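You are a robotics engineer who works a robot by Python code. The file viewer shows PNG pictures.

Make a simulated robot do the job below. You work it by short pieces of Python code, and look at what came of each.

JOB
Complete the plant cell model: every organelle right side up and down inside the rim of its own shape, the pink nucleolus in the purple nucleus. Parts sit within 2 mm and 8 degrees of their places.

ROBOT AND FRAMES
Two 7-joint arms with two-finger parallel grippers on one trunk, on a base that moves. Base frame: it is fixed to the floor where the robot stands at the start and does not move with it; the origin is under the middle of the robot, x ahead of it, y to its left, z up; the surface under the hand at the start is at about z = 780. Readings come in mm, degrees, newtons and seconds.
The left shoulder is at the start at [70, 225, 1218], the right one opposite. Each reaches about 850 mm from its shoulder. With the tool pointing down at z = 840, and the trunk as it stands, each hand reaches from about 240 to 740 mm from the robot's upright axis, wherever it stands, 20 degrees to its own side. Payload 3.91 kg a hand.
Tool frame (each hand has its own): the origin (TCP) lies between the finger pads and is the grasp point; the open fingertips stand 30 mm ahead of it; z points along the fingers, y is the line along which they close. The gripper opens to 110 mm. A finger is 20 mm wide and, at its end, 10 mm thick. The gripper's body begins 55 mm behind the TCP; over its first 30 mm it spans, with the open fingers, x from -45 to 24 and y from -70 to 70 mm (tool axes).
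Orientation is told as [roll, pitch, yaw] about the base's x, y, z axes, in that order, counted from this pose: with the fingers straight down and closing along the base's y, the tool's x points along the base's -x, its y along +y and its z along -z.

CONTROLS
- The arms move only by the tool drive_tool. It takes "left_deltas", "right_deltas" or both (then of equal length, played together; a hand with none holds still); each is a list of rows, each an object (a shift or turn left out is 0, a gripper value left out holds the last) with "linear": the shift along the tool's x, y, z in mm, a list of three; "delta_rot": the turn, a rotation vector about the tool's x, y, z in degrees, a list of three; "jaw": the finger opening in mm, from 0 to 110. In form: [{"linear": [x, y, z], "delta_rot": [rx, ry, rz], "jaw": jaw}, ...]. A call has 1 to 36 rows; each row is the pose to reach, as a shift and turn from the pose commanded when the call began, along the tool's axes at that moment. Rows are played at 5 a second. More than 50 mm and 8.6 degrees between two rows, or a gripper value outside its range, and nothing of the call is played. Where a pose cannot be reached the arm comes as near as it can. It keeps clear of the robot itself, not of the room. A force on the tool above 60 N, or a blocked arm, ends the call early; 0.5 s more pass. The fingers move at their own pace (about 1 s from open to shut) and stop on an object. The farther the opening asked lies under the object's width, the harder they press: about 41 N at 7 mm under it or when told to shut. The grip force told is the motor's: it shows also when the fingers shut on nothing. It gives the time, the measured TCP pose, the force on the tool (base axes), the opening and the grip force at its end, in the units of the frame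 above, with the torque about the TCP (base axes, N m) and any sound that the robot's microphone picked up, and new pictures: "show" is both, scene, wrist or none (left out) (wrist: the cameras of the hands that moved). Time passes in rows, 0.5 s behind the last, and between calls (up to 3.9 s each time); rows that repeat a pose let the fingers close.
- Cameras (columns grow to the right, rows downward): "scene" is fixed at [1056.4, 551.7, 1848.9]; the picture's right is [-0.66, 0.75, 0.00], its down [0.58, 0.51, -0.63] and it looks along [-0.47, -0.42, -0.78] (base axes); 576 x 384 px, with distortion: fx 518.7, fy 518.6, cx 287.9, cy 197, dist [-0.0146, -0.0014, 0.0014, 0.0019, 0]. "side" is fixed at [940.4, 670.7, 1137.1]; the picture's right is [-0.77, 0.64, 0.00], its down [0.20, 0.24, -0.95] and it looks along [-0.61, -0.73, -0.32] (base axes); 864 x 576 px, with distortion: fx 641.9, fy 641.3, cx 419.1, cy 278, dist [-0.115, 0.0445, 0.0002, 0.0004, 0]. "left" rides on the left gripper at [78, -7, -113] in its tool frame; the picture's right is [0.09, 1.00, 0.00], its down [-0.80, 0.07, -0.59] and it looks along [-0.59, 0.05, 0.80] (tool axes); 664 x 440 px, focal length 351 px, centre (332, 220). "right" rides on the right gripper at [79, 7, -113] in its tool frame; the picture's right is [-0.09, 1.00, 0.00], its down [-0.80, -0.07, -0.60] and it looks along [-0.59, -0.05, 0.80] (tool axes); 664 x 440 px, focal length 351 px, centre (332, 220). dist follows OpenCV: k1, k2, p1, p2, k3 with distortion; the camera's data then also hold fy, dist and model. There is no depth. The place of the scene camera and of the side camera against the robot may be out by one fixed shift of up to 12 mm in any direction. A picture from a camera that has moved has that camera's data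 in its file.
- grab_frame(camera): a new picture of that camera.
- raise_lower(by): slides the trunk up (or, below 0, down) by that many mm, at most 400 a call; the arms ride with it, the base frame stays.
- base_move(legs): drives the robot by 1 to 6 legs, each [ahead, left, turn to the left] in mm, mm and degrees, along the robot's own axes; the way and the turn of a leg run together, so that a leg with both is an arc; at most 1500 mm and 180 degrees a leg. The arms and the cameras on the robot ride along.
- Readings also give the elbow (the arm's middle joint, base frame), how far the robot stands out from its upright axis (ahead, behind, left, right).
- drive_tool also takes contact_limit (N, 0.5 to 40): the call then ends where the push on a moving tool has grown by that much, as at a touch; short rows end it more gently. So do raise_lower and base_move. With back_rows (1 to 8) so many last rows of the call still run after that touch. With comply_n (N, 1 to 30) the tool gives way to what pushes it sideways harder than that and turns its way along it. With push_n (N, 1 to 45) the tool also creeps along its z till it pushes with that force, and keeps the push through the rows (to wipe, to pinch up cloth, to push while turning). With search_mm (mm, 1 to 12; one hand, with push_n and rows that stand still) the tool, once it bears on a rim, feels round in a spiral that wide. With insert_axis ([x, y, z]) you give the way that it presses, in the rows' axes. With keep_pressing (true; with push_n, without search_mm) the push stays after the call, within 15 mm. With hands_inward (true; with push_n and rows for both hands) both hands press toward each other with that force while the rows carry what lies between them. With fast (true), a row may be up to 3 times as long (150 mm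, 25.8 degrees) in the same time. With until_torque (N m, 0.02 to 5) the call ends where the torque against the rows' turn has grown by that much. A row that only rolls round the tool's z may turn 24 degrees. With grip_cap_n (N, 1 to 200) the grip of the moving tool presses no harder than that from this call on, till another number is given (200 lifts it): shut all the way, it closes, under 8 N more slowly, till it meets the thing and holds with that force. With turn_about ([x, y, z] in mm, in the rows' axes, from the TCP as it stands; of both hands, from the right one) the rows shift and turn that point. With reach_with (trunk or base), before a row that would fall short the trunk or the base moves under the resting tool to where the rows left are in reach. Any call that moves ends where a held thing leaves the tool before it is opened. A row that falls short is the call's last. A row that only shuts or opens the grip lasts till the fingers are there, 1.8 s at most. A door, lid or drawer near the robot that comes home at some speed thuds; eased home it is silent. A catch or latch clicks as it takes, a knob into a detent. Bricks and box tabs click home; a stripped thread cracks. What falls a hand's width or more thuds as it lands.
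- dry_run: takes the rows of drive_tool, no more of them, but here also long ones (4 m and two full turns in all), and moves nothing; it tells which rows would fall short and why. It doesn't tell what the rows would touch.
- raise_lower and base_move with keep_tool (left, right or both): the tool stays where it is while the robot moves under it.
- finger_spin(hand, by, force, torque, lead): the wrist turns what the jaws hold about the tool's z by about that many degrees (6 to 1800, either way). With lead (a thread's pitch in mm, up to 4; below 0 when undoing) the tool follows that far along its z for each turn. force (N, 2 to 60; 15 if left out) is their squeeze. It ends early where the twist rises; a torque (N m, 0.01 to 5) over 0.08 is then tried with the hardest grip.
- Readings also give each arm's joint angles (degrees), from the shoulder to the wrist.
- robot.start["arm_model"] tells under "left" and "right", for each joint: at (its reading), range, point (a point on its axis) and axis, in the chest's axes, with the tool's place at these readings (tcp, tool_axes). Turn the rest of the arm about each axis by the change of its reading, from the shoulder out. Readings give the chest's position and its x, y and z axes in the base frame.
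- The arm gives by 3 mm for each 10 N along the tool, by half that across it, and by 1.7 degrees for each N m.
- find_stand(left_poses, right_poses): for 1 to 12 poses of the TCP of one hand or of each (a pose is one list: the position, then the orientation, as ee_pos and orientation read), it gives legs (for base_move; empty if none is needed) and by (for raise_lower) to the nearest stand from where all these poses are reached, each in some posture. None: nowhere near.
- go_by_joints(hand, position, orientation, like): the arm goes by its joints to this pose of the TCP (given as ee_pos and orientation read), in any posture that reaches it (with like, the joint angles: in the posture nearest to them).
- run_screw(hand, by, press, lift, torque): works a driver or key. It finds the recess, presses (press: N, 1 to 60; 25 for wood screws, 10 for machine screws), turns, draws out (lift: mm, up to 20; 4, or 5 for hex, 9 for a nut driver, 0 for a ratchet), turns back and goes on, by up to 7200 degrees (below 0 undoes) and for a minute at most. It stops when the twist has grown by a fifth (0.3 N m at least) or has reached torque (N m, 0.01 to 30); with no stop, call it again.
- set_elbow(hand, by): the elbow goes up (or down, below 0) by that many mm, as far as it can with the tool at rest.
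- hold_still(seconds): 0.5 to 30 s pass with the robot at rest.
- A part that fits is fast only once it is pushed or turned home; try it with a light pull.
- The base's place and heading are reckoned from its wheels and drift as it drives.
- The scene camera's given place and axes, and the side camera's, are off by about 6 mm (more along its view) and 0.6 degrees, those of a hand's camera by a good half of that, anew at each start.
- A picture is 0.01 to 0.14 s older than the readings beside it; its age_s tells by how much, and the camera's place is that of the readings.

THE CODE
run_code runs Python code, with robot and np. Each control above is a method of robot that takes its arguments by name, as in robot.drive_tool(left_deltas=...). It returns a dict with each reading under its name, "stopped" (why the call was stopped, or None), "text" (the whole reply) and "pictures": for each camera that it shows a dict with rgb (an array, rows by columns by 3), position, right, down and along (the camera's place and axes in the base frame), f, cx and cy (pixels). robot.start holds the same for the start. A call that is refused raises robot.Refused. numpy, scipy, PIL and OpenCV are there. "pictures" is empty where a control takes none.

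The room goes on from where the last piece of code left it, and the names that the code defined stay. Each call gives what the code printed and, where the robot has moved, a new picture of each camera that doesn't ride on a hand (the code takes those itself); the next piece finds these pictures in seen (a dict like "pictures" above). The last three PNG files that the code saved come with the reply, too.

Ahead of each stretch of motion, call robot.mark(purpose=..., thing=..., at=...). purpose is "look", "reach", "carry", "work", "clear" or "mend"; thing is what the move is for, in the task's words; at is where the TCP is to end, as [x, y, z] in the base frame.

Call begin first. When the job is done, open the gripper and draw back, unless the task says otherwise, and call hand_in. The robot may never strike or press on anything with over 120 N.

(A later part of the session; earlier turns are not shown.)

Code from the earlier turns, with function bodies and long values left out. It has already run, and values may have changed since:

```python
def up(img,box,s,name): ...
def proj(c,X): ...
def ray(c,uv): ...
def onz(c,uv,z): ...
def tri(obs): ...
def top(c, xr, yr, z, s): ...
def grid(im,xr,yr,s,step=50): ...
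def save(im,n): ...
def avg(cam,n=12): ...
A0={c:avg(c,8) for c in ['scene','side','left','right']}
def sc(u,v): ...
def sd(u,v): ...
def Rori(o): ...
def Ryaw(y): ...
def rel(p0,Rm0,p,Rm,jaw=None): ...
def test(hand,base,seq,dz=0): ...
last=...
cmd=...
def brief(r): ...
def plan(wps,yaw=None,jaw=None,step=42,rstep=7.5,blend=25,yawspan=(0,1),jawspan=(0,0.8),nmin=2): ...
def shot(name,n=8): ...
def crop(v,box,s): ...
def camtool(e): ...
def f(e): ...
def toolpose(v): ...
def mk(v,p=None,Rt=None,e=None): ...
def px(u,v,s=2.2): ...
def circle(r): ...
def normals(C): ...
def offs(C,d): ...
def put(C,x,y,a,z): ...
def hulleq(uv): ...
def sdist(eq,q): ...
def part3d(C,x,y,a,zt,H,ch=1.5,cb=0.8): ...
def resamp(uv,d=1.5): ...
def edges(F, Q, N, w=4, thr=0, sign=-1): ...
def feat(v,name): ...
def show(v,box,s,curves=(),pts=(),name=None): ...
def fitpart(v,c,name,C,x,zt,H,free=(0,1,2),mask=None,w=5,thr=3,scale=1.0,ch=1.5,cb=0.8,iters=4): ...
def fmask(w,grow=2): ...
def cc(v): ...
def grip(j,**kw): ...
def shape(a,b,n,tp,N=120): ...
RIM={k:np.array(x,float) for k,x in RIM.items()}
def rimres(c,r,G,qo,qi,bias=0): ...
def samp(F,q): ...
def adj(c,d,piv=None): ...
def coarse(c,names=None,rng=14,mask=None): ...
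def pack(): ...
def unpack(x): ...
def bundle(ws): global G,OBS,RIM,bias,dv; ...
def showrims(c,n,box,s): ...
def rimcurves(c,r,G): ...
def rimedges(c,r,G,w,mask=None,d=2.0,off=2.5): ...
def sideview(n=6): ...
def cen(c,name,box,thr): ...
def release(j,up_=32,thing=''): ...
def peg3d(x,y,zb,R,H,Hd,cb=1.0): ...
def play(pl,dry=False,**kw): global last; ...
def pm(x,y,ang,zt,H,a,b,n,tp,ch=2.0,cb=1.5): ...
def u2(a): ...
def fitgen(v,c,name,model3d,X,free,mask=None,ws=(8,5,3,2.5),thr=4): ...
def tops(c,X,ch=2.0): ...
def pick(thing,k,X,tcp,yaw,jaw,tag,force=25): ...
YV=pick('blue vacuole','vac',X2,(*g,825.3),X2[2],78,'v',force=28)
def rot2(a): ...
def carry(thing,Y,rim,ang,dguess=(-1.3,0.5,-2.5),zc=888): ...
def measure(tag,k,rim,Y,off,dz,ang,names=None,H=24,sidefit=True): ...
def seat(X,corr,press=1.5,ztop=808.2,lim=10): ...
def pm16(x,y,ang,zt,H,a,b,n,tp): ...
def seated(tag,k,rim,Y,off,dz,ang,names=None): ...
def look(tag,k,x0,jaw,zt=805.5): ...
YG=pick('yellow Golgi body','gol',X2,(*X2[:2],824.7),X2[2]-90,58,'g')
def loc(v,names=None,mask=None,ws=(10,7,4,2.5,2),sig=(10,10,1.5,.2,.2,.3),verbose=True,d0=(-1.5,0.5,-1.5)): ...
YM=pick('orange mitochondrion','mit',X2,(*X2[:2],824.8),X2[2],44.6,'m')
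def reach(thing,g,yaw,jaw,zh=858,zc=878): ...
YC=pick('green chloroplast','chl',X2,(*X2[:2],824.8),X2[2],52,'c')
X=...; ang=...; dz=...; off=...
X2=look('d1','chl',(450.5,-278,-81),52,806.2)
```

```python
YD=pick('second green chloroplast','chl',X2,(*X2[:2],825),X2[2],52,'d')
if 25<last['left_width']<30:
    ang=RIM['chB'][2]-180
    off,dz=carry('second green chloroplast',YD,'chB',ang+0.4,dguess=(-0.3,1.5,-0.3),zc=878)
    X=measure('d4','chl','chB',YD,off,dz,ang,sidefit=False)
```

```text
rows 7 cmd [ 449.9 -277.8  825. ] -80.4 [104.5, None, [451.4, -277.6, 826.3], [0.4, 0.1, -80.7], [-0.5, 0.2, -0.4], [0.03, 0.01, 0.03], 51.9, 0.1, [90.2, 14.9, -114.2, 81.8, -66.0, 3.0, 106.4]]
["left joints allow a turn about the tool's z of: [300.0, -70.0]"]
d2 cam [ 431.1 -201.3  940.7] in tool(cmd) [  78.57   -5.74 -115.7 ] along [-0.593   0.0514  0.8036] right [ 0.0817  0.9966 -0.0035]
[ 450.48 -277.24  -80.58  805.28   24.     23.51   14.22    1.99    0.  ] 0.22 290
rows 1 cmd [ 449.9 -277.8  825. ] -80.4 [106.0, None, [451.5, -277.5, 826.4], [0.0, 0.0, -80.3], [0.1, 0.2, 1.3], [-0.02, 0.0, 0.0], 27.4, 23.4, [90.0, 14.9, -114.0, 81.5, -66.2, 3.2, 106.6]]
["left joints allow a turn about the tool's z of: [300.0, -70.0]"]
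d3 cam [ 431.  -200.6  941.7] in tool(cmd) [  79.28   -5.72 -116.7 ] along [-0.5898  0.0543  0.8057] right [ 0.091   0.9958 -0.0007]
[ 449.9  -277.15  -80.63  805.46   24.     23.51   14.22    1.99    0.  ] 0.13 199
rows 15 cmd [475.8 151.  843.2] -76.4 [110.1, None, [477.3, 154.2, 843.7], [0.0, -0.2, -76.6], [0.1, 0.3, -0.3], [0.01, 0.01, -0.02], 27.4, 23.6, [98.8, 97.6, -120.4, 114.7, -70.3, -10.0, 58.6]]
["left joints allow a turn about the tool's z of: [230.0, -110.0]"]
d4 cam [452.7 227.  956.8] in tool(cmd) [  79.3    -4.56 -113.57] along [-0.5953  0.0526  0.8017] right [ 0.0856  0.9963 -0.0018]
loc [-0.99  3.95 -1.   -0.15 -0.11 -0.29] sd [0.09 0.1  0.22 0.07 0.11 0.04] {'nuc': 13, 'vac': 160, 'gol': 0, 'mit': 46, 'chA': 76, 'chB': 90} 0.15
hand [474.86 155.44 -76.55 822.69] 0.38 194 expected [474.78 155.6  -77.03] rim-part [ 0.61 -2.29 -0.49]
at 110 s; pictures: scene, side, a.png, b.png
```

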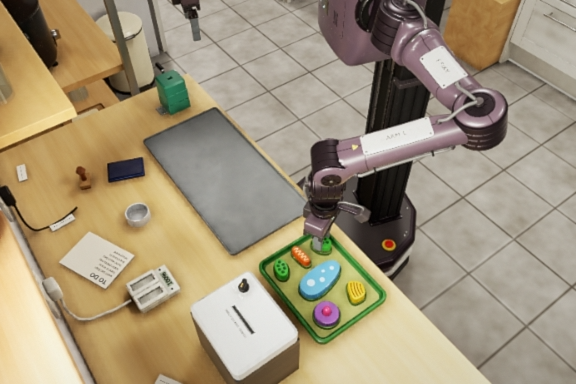

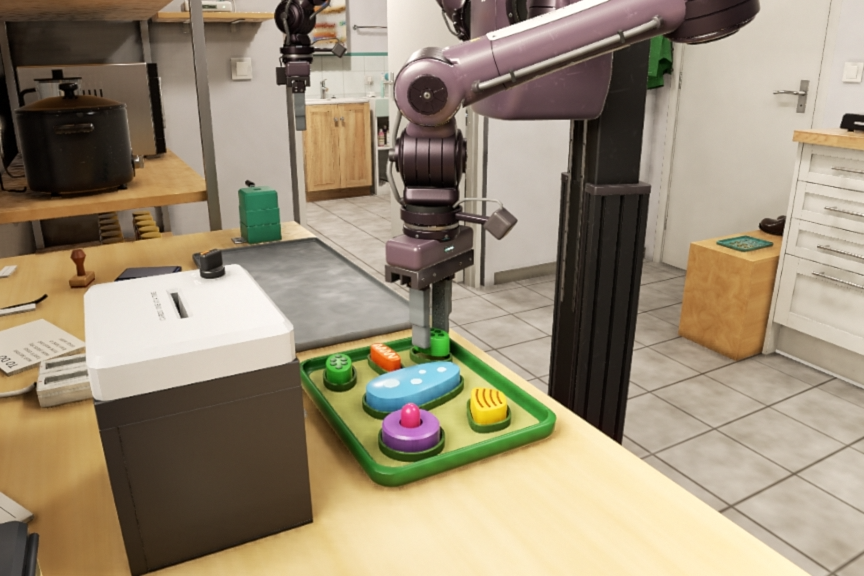

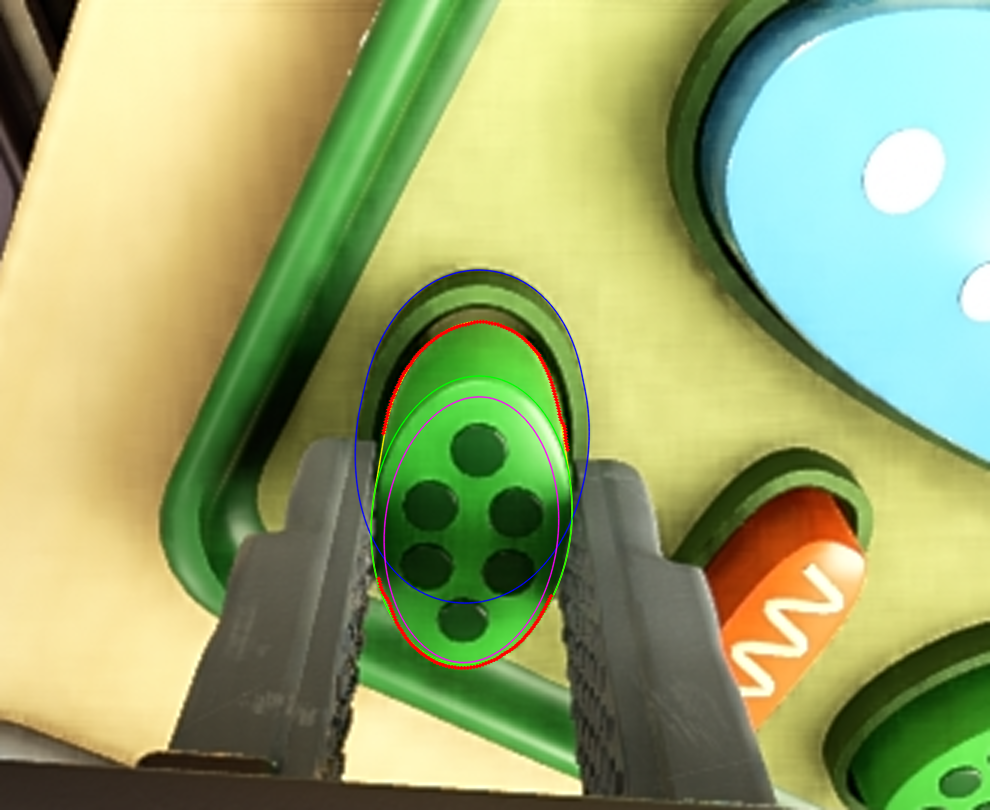

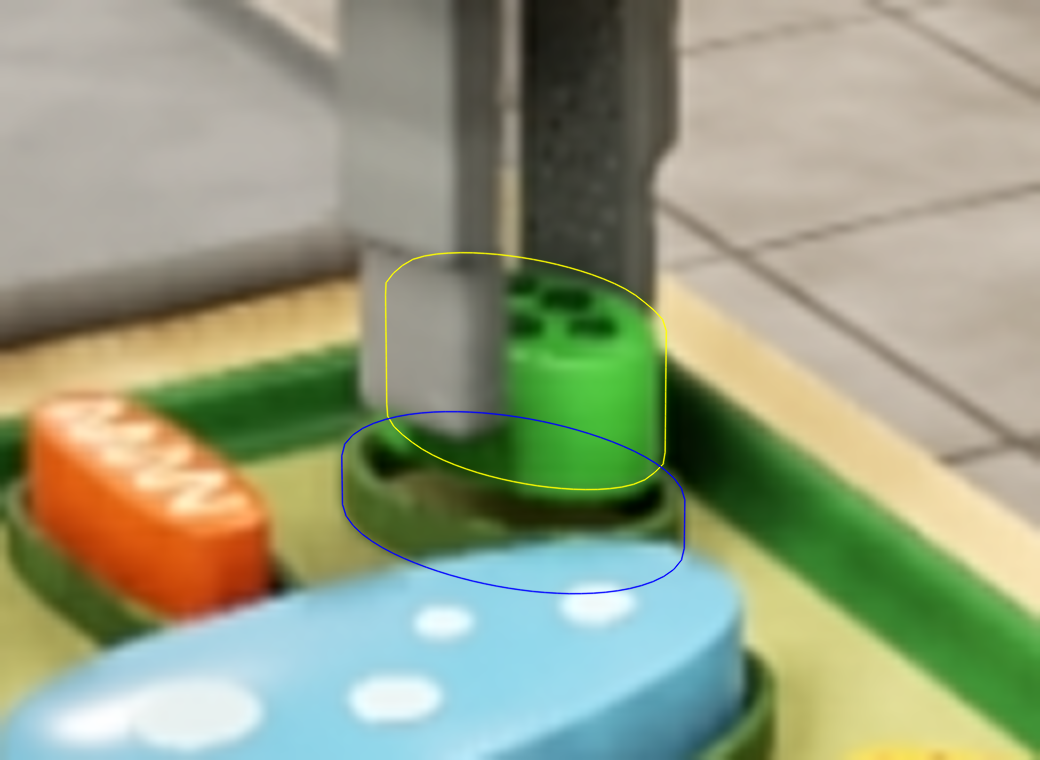

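```python
X[3]=821.8
r=seat(X,(0.45,-1.9,-0.3),press=1.2)
z=seated('d5','chl','chB',YD,off,dz,ang)
```

```text
rows 5 cmd [476.3 149.1 828.4] -76.7 [111.3, None, [478.9, 152.4, 830.6], [0.0, 0.2, -76.5], [-1.1, 4.5, 3.3], [0.18, 0.03, -0.05], 27.4, 23.7, [97.2, 95.6, -121.9, 113.4, -67.4, -10.4, 59.0]]
["left joints allow a turn about the tool's z of: [230.0, -110.0]"]
d5 cam [453.3 226.5 943.6] in tool(cmd) [  80.61   -4.51 -115.17] along [-0.5885  0.0539  0.8067] right [0.0914 0.9958 0.0003]
loc [-1.    4.09  0.53 -0.35 -0.17 -0.26] sd [0.07 0.11 0.22 0.1  0.11 0.04] {'nuc': 0, 'vac': 159, 'gol': 0, 'mit': 43, 'chA': 72, 'chB': 81} 0.13
top by hand pose 809.42 xy [-0.25  0.69] top by side [807.97  15.22] 0.11
at 111 s; pictures: scene, side, b.png
```

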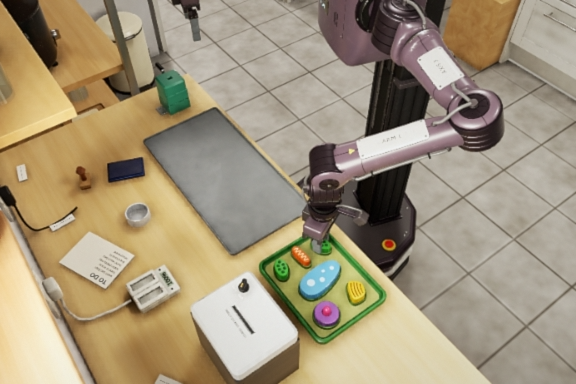

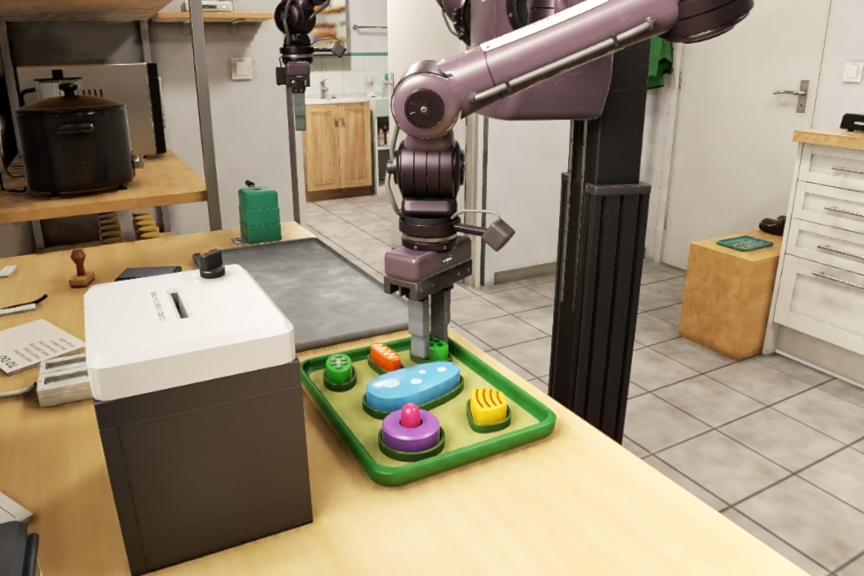

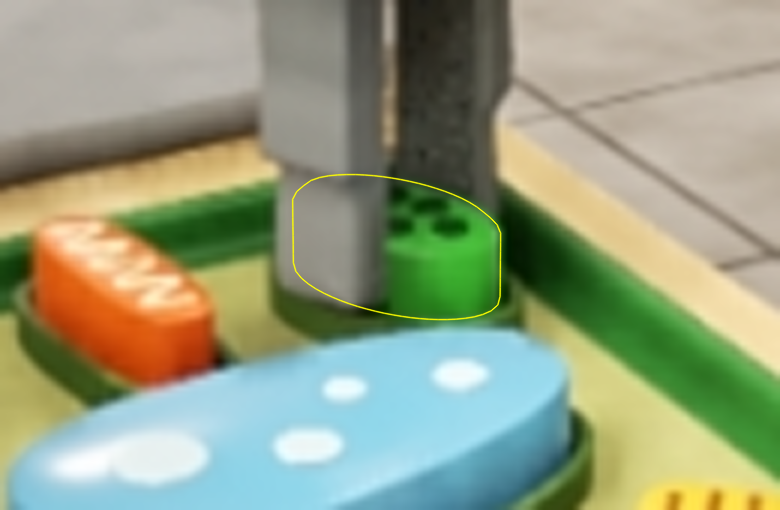

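```python
robot.mark(purpose='clear',thing='second green chloroplast',at=[460,215,1000])
pl=[(cmd['p'].copy(),cmd['yaw'],35.5)]+plan([(*cmd['p'][:2],900),(460,215,1000)],yaw=-35,jaw=110,step=30,blend=[(35,50)],yawspan=(0.22,1),jawspan=(0.35,1))
play(pl,dry=True)
v=shot('f',12); c,d=loc(v); s=sideview(12)
shp={'nuc':[26.7,26.7,2,0],'vac':YV[5:],'gol':YG[5:],'mit':YM[5:],'chA':YC[5:],'chB':YC[5:]}
cur=[];curs=[]
for k in RIM:
    f_='chl' if k.startswith('ch') else k
    X0=np.r_[RIM[k][:3],808.2,16,shp[k]]
    X,q,Q,e=fitgen(v,c,f_,pm16,X0,(0,1) if k=='nuc' else (0,1,2),mask=fmask(110),ws=(3,2,2))
    Xs,qs,Qs,es=fitgen(s,s,f_,pm16,X,(3,4),ws=(3,2,2))
    print(k,'dx,dy,dang',np.round(X[:3]-RIM[k][:3],2),e,len(q),'top by side',round(Xs[3],1),es)
    cur.append((resamp(proj(c,pm16(*X0))),(255,255,255))); curs.append((resamp(proj(s,pm16(*X0))),(255,255,255)))
Xp,qp,Qp,e=fitgen(s,s,'pink',peg3d,[607,277.5,807.9,8.6,17.5,9],(0,4),ws=(3,2,2)); print('nucleolus',np.round(Xp,1),e)
show(s,(295,325,560,490),5,[],[],'a.png')
show(v,(110,0,520,270),3.2,cur,[],'b.png')
s2=avg('scene',6); save(np.hstack([A0['scene']['rgb'],s2['rgb']]),'c.png')
```

```text
rows 12 cmd [ 460.  215. 1000.] -35.0 [115.2, None, [463.1, 216.5, 999.5], [0.0, -0.1, -35.1], [-0.8, -0.5, 0.6], [0.01, 0.0, 0.01], 109.8, 0.2, [55.9, 117.0, -57.9, 122.9, -82.4, 12.8, 95.5]]
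["left joints allow a turn about the tool's z of: [270.0, -70.0]"]
f cam [ 396.1  256.6 1113.8] in tool(cmd) [  76.2    -2.57 -113.8 ] along [-0.5946  0.0507  0.8025] right [0.086  0.9963 0.0007]
loc [-0.32  2.41 -1.12 -0.06 -0.07 -0.22] sd [0.52 0.56 0.37 0.14 0.15 0.05] {'nuc': 57, 'vac': 96, 'gol': 61, 'mit': 42, 'chA': 46, 'chB': 82} 0.11
nuc dx,dy,dang [-1.93  0.04  0.  ] 0.24 115 top by side 807.9 0.91
vac dx,dy,dang [-1.79 -0.49 -1.41] 0.4 267 top by side 807.8 0.45
gol dx,dy,dang [-1.23 -0.46  3.05] 0.26 117 top by side 807.3 0.51
mit dx,dy,dang [-1.08  0.93 -1.8 ] 0.54 134 top by side 807.9 0.75
chA dx,dy,dang [ 0.08  0.3  -2.04] 0.45 118 top by side 809.7 0.35
chB dx,dy,dang [-0.03  0.12 -0.67] 0.48 131 top by side 809.9 0.59
nucleolus [607.5 277.5 807.9   8.6  18.8   9. ] 0.22
at 115 s; pictures: scene, side, a.png, b.png, c.png
```

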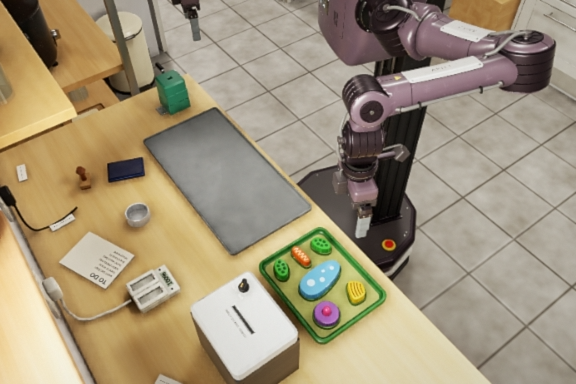

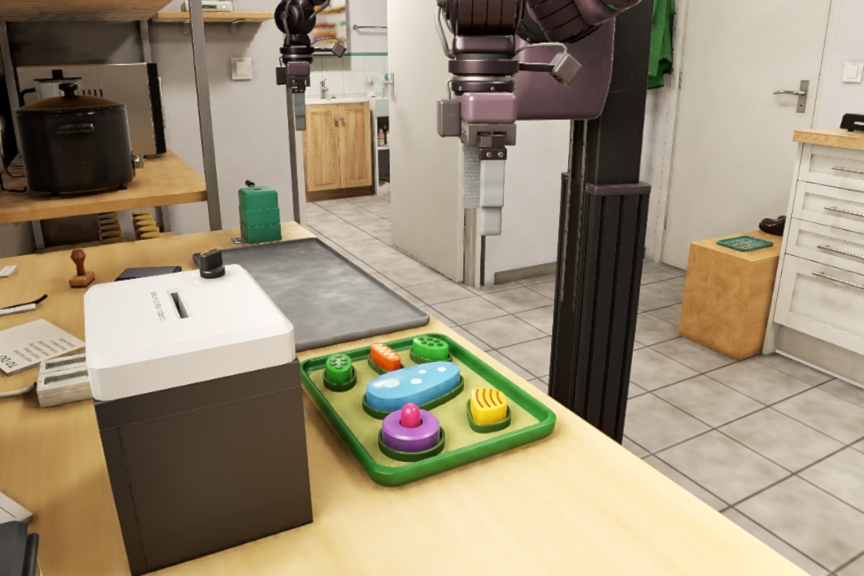

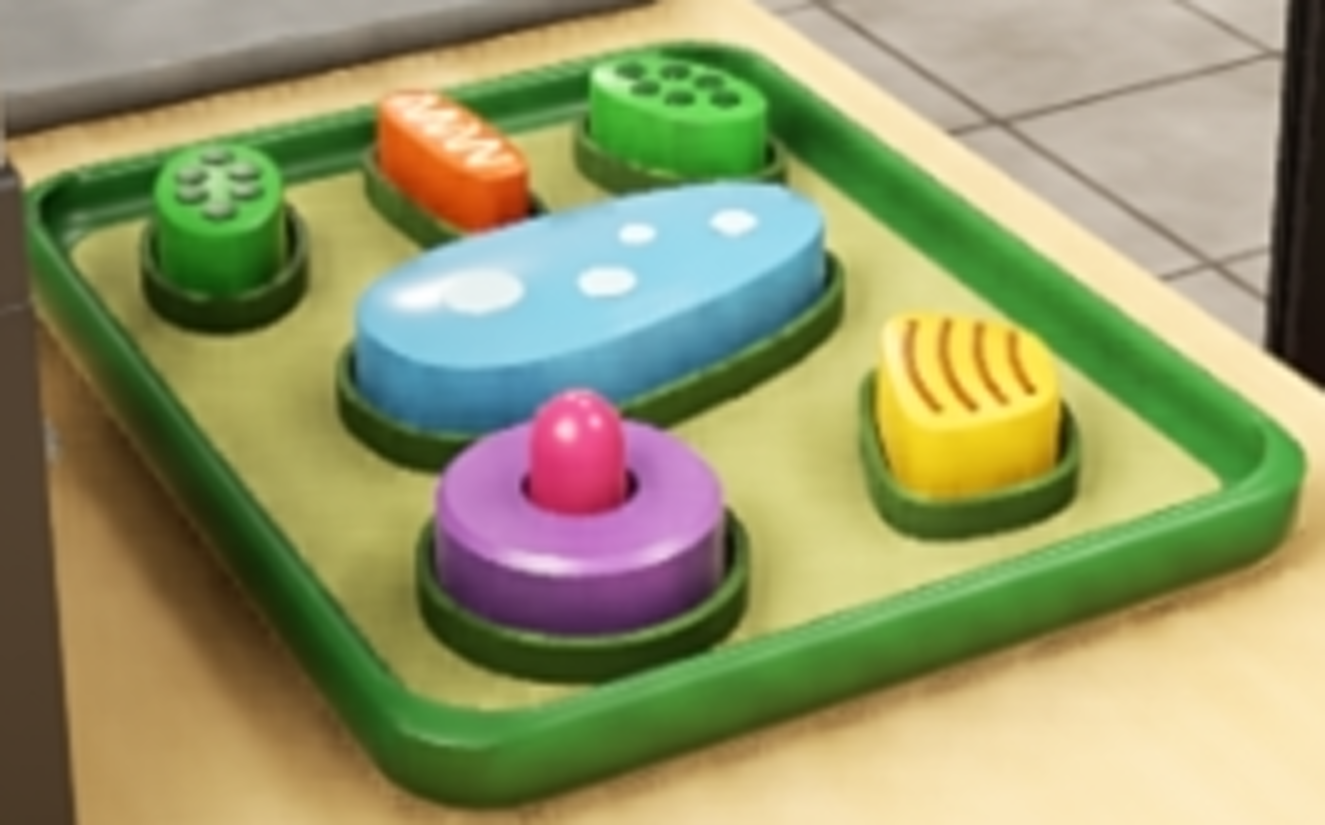

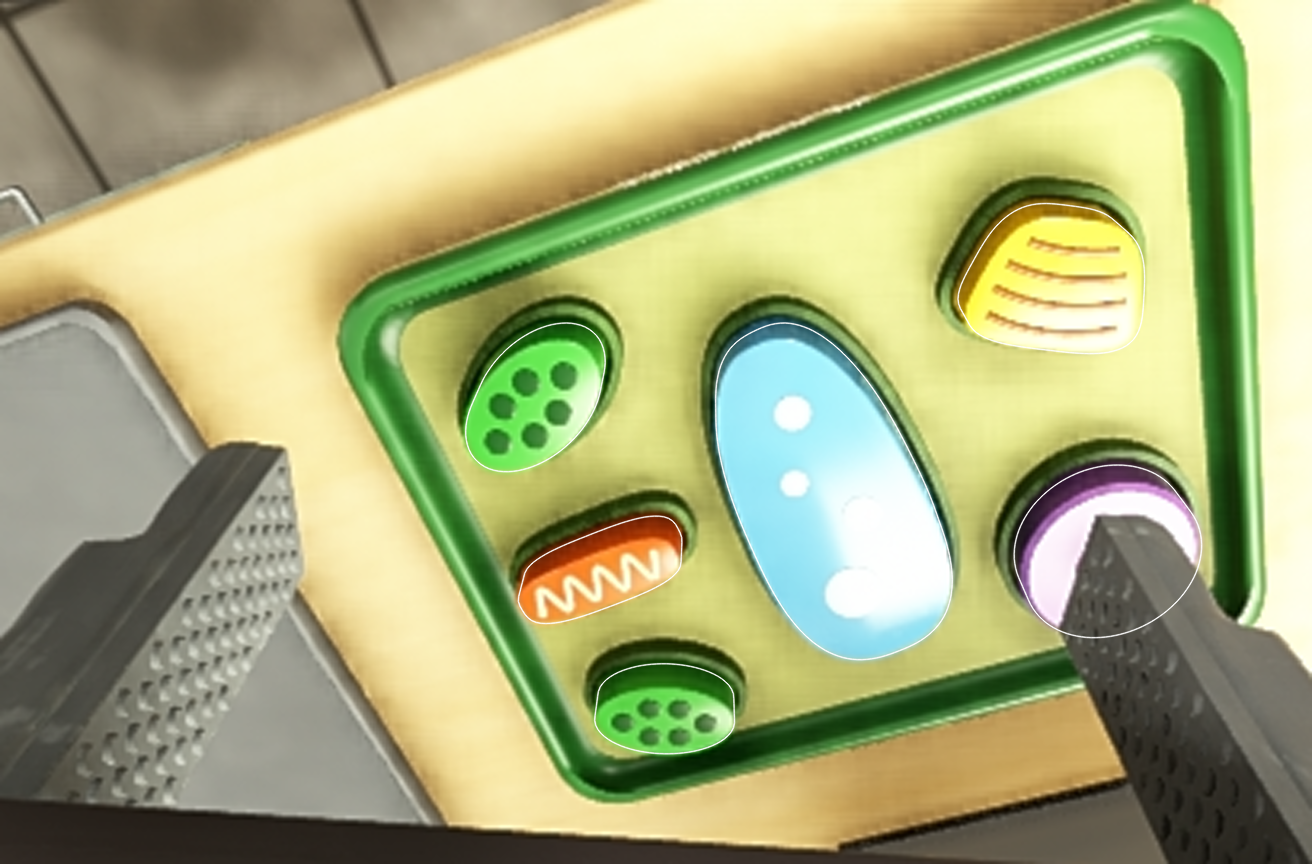

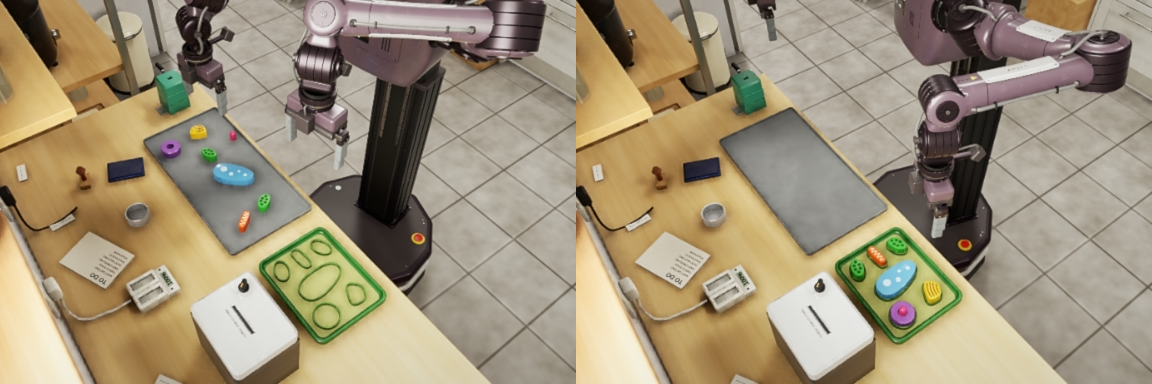

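Request:
hand_in()

```text
Handed in.
```

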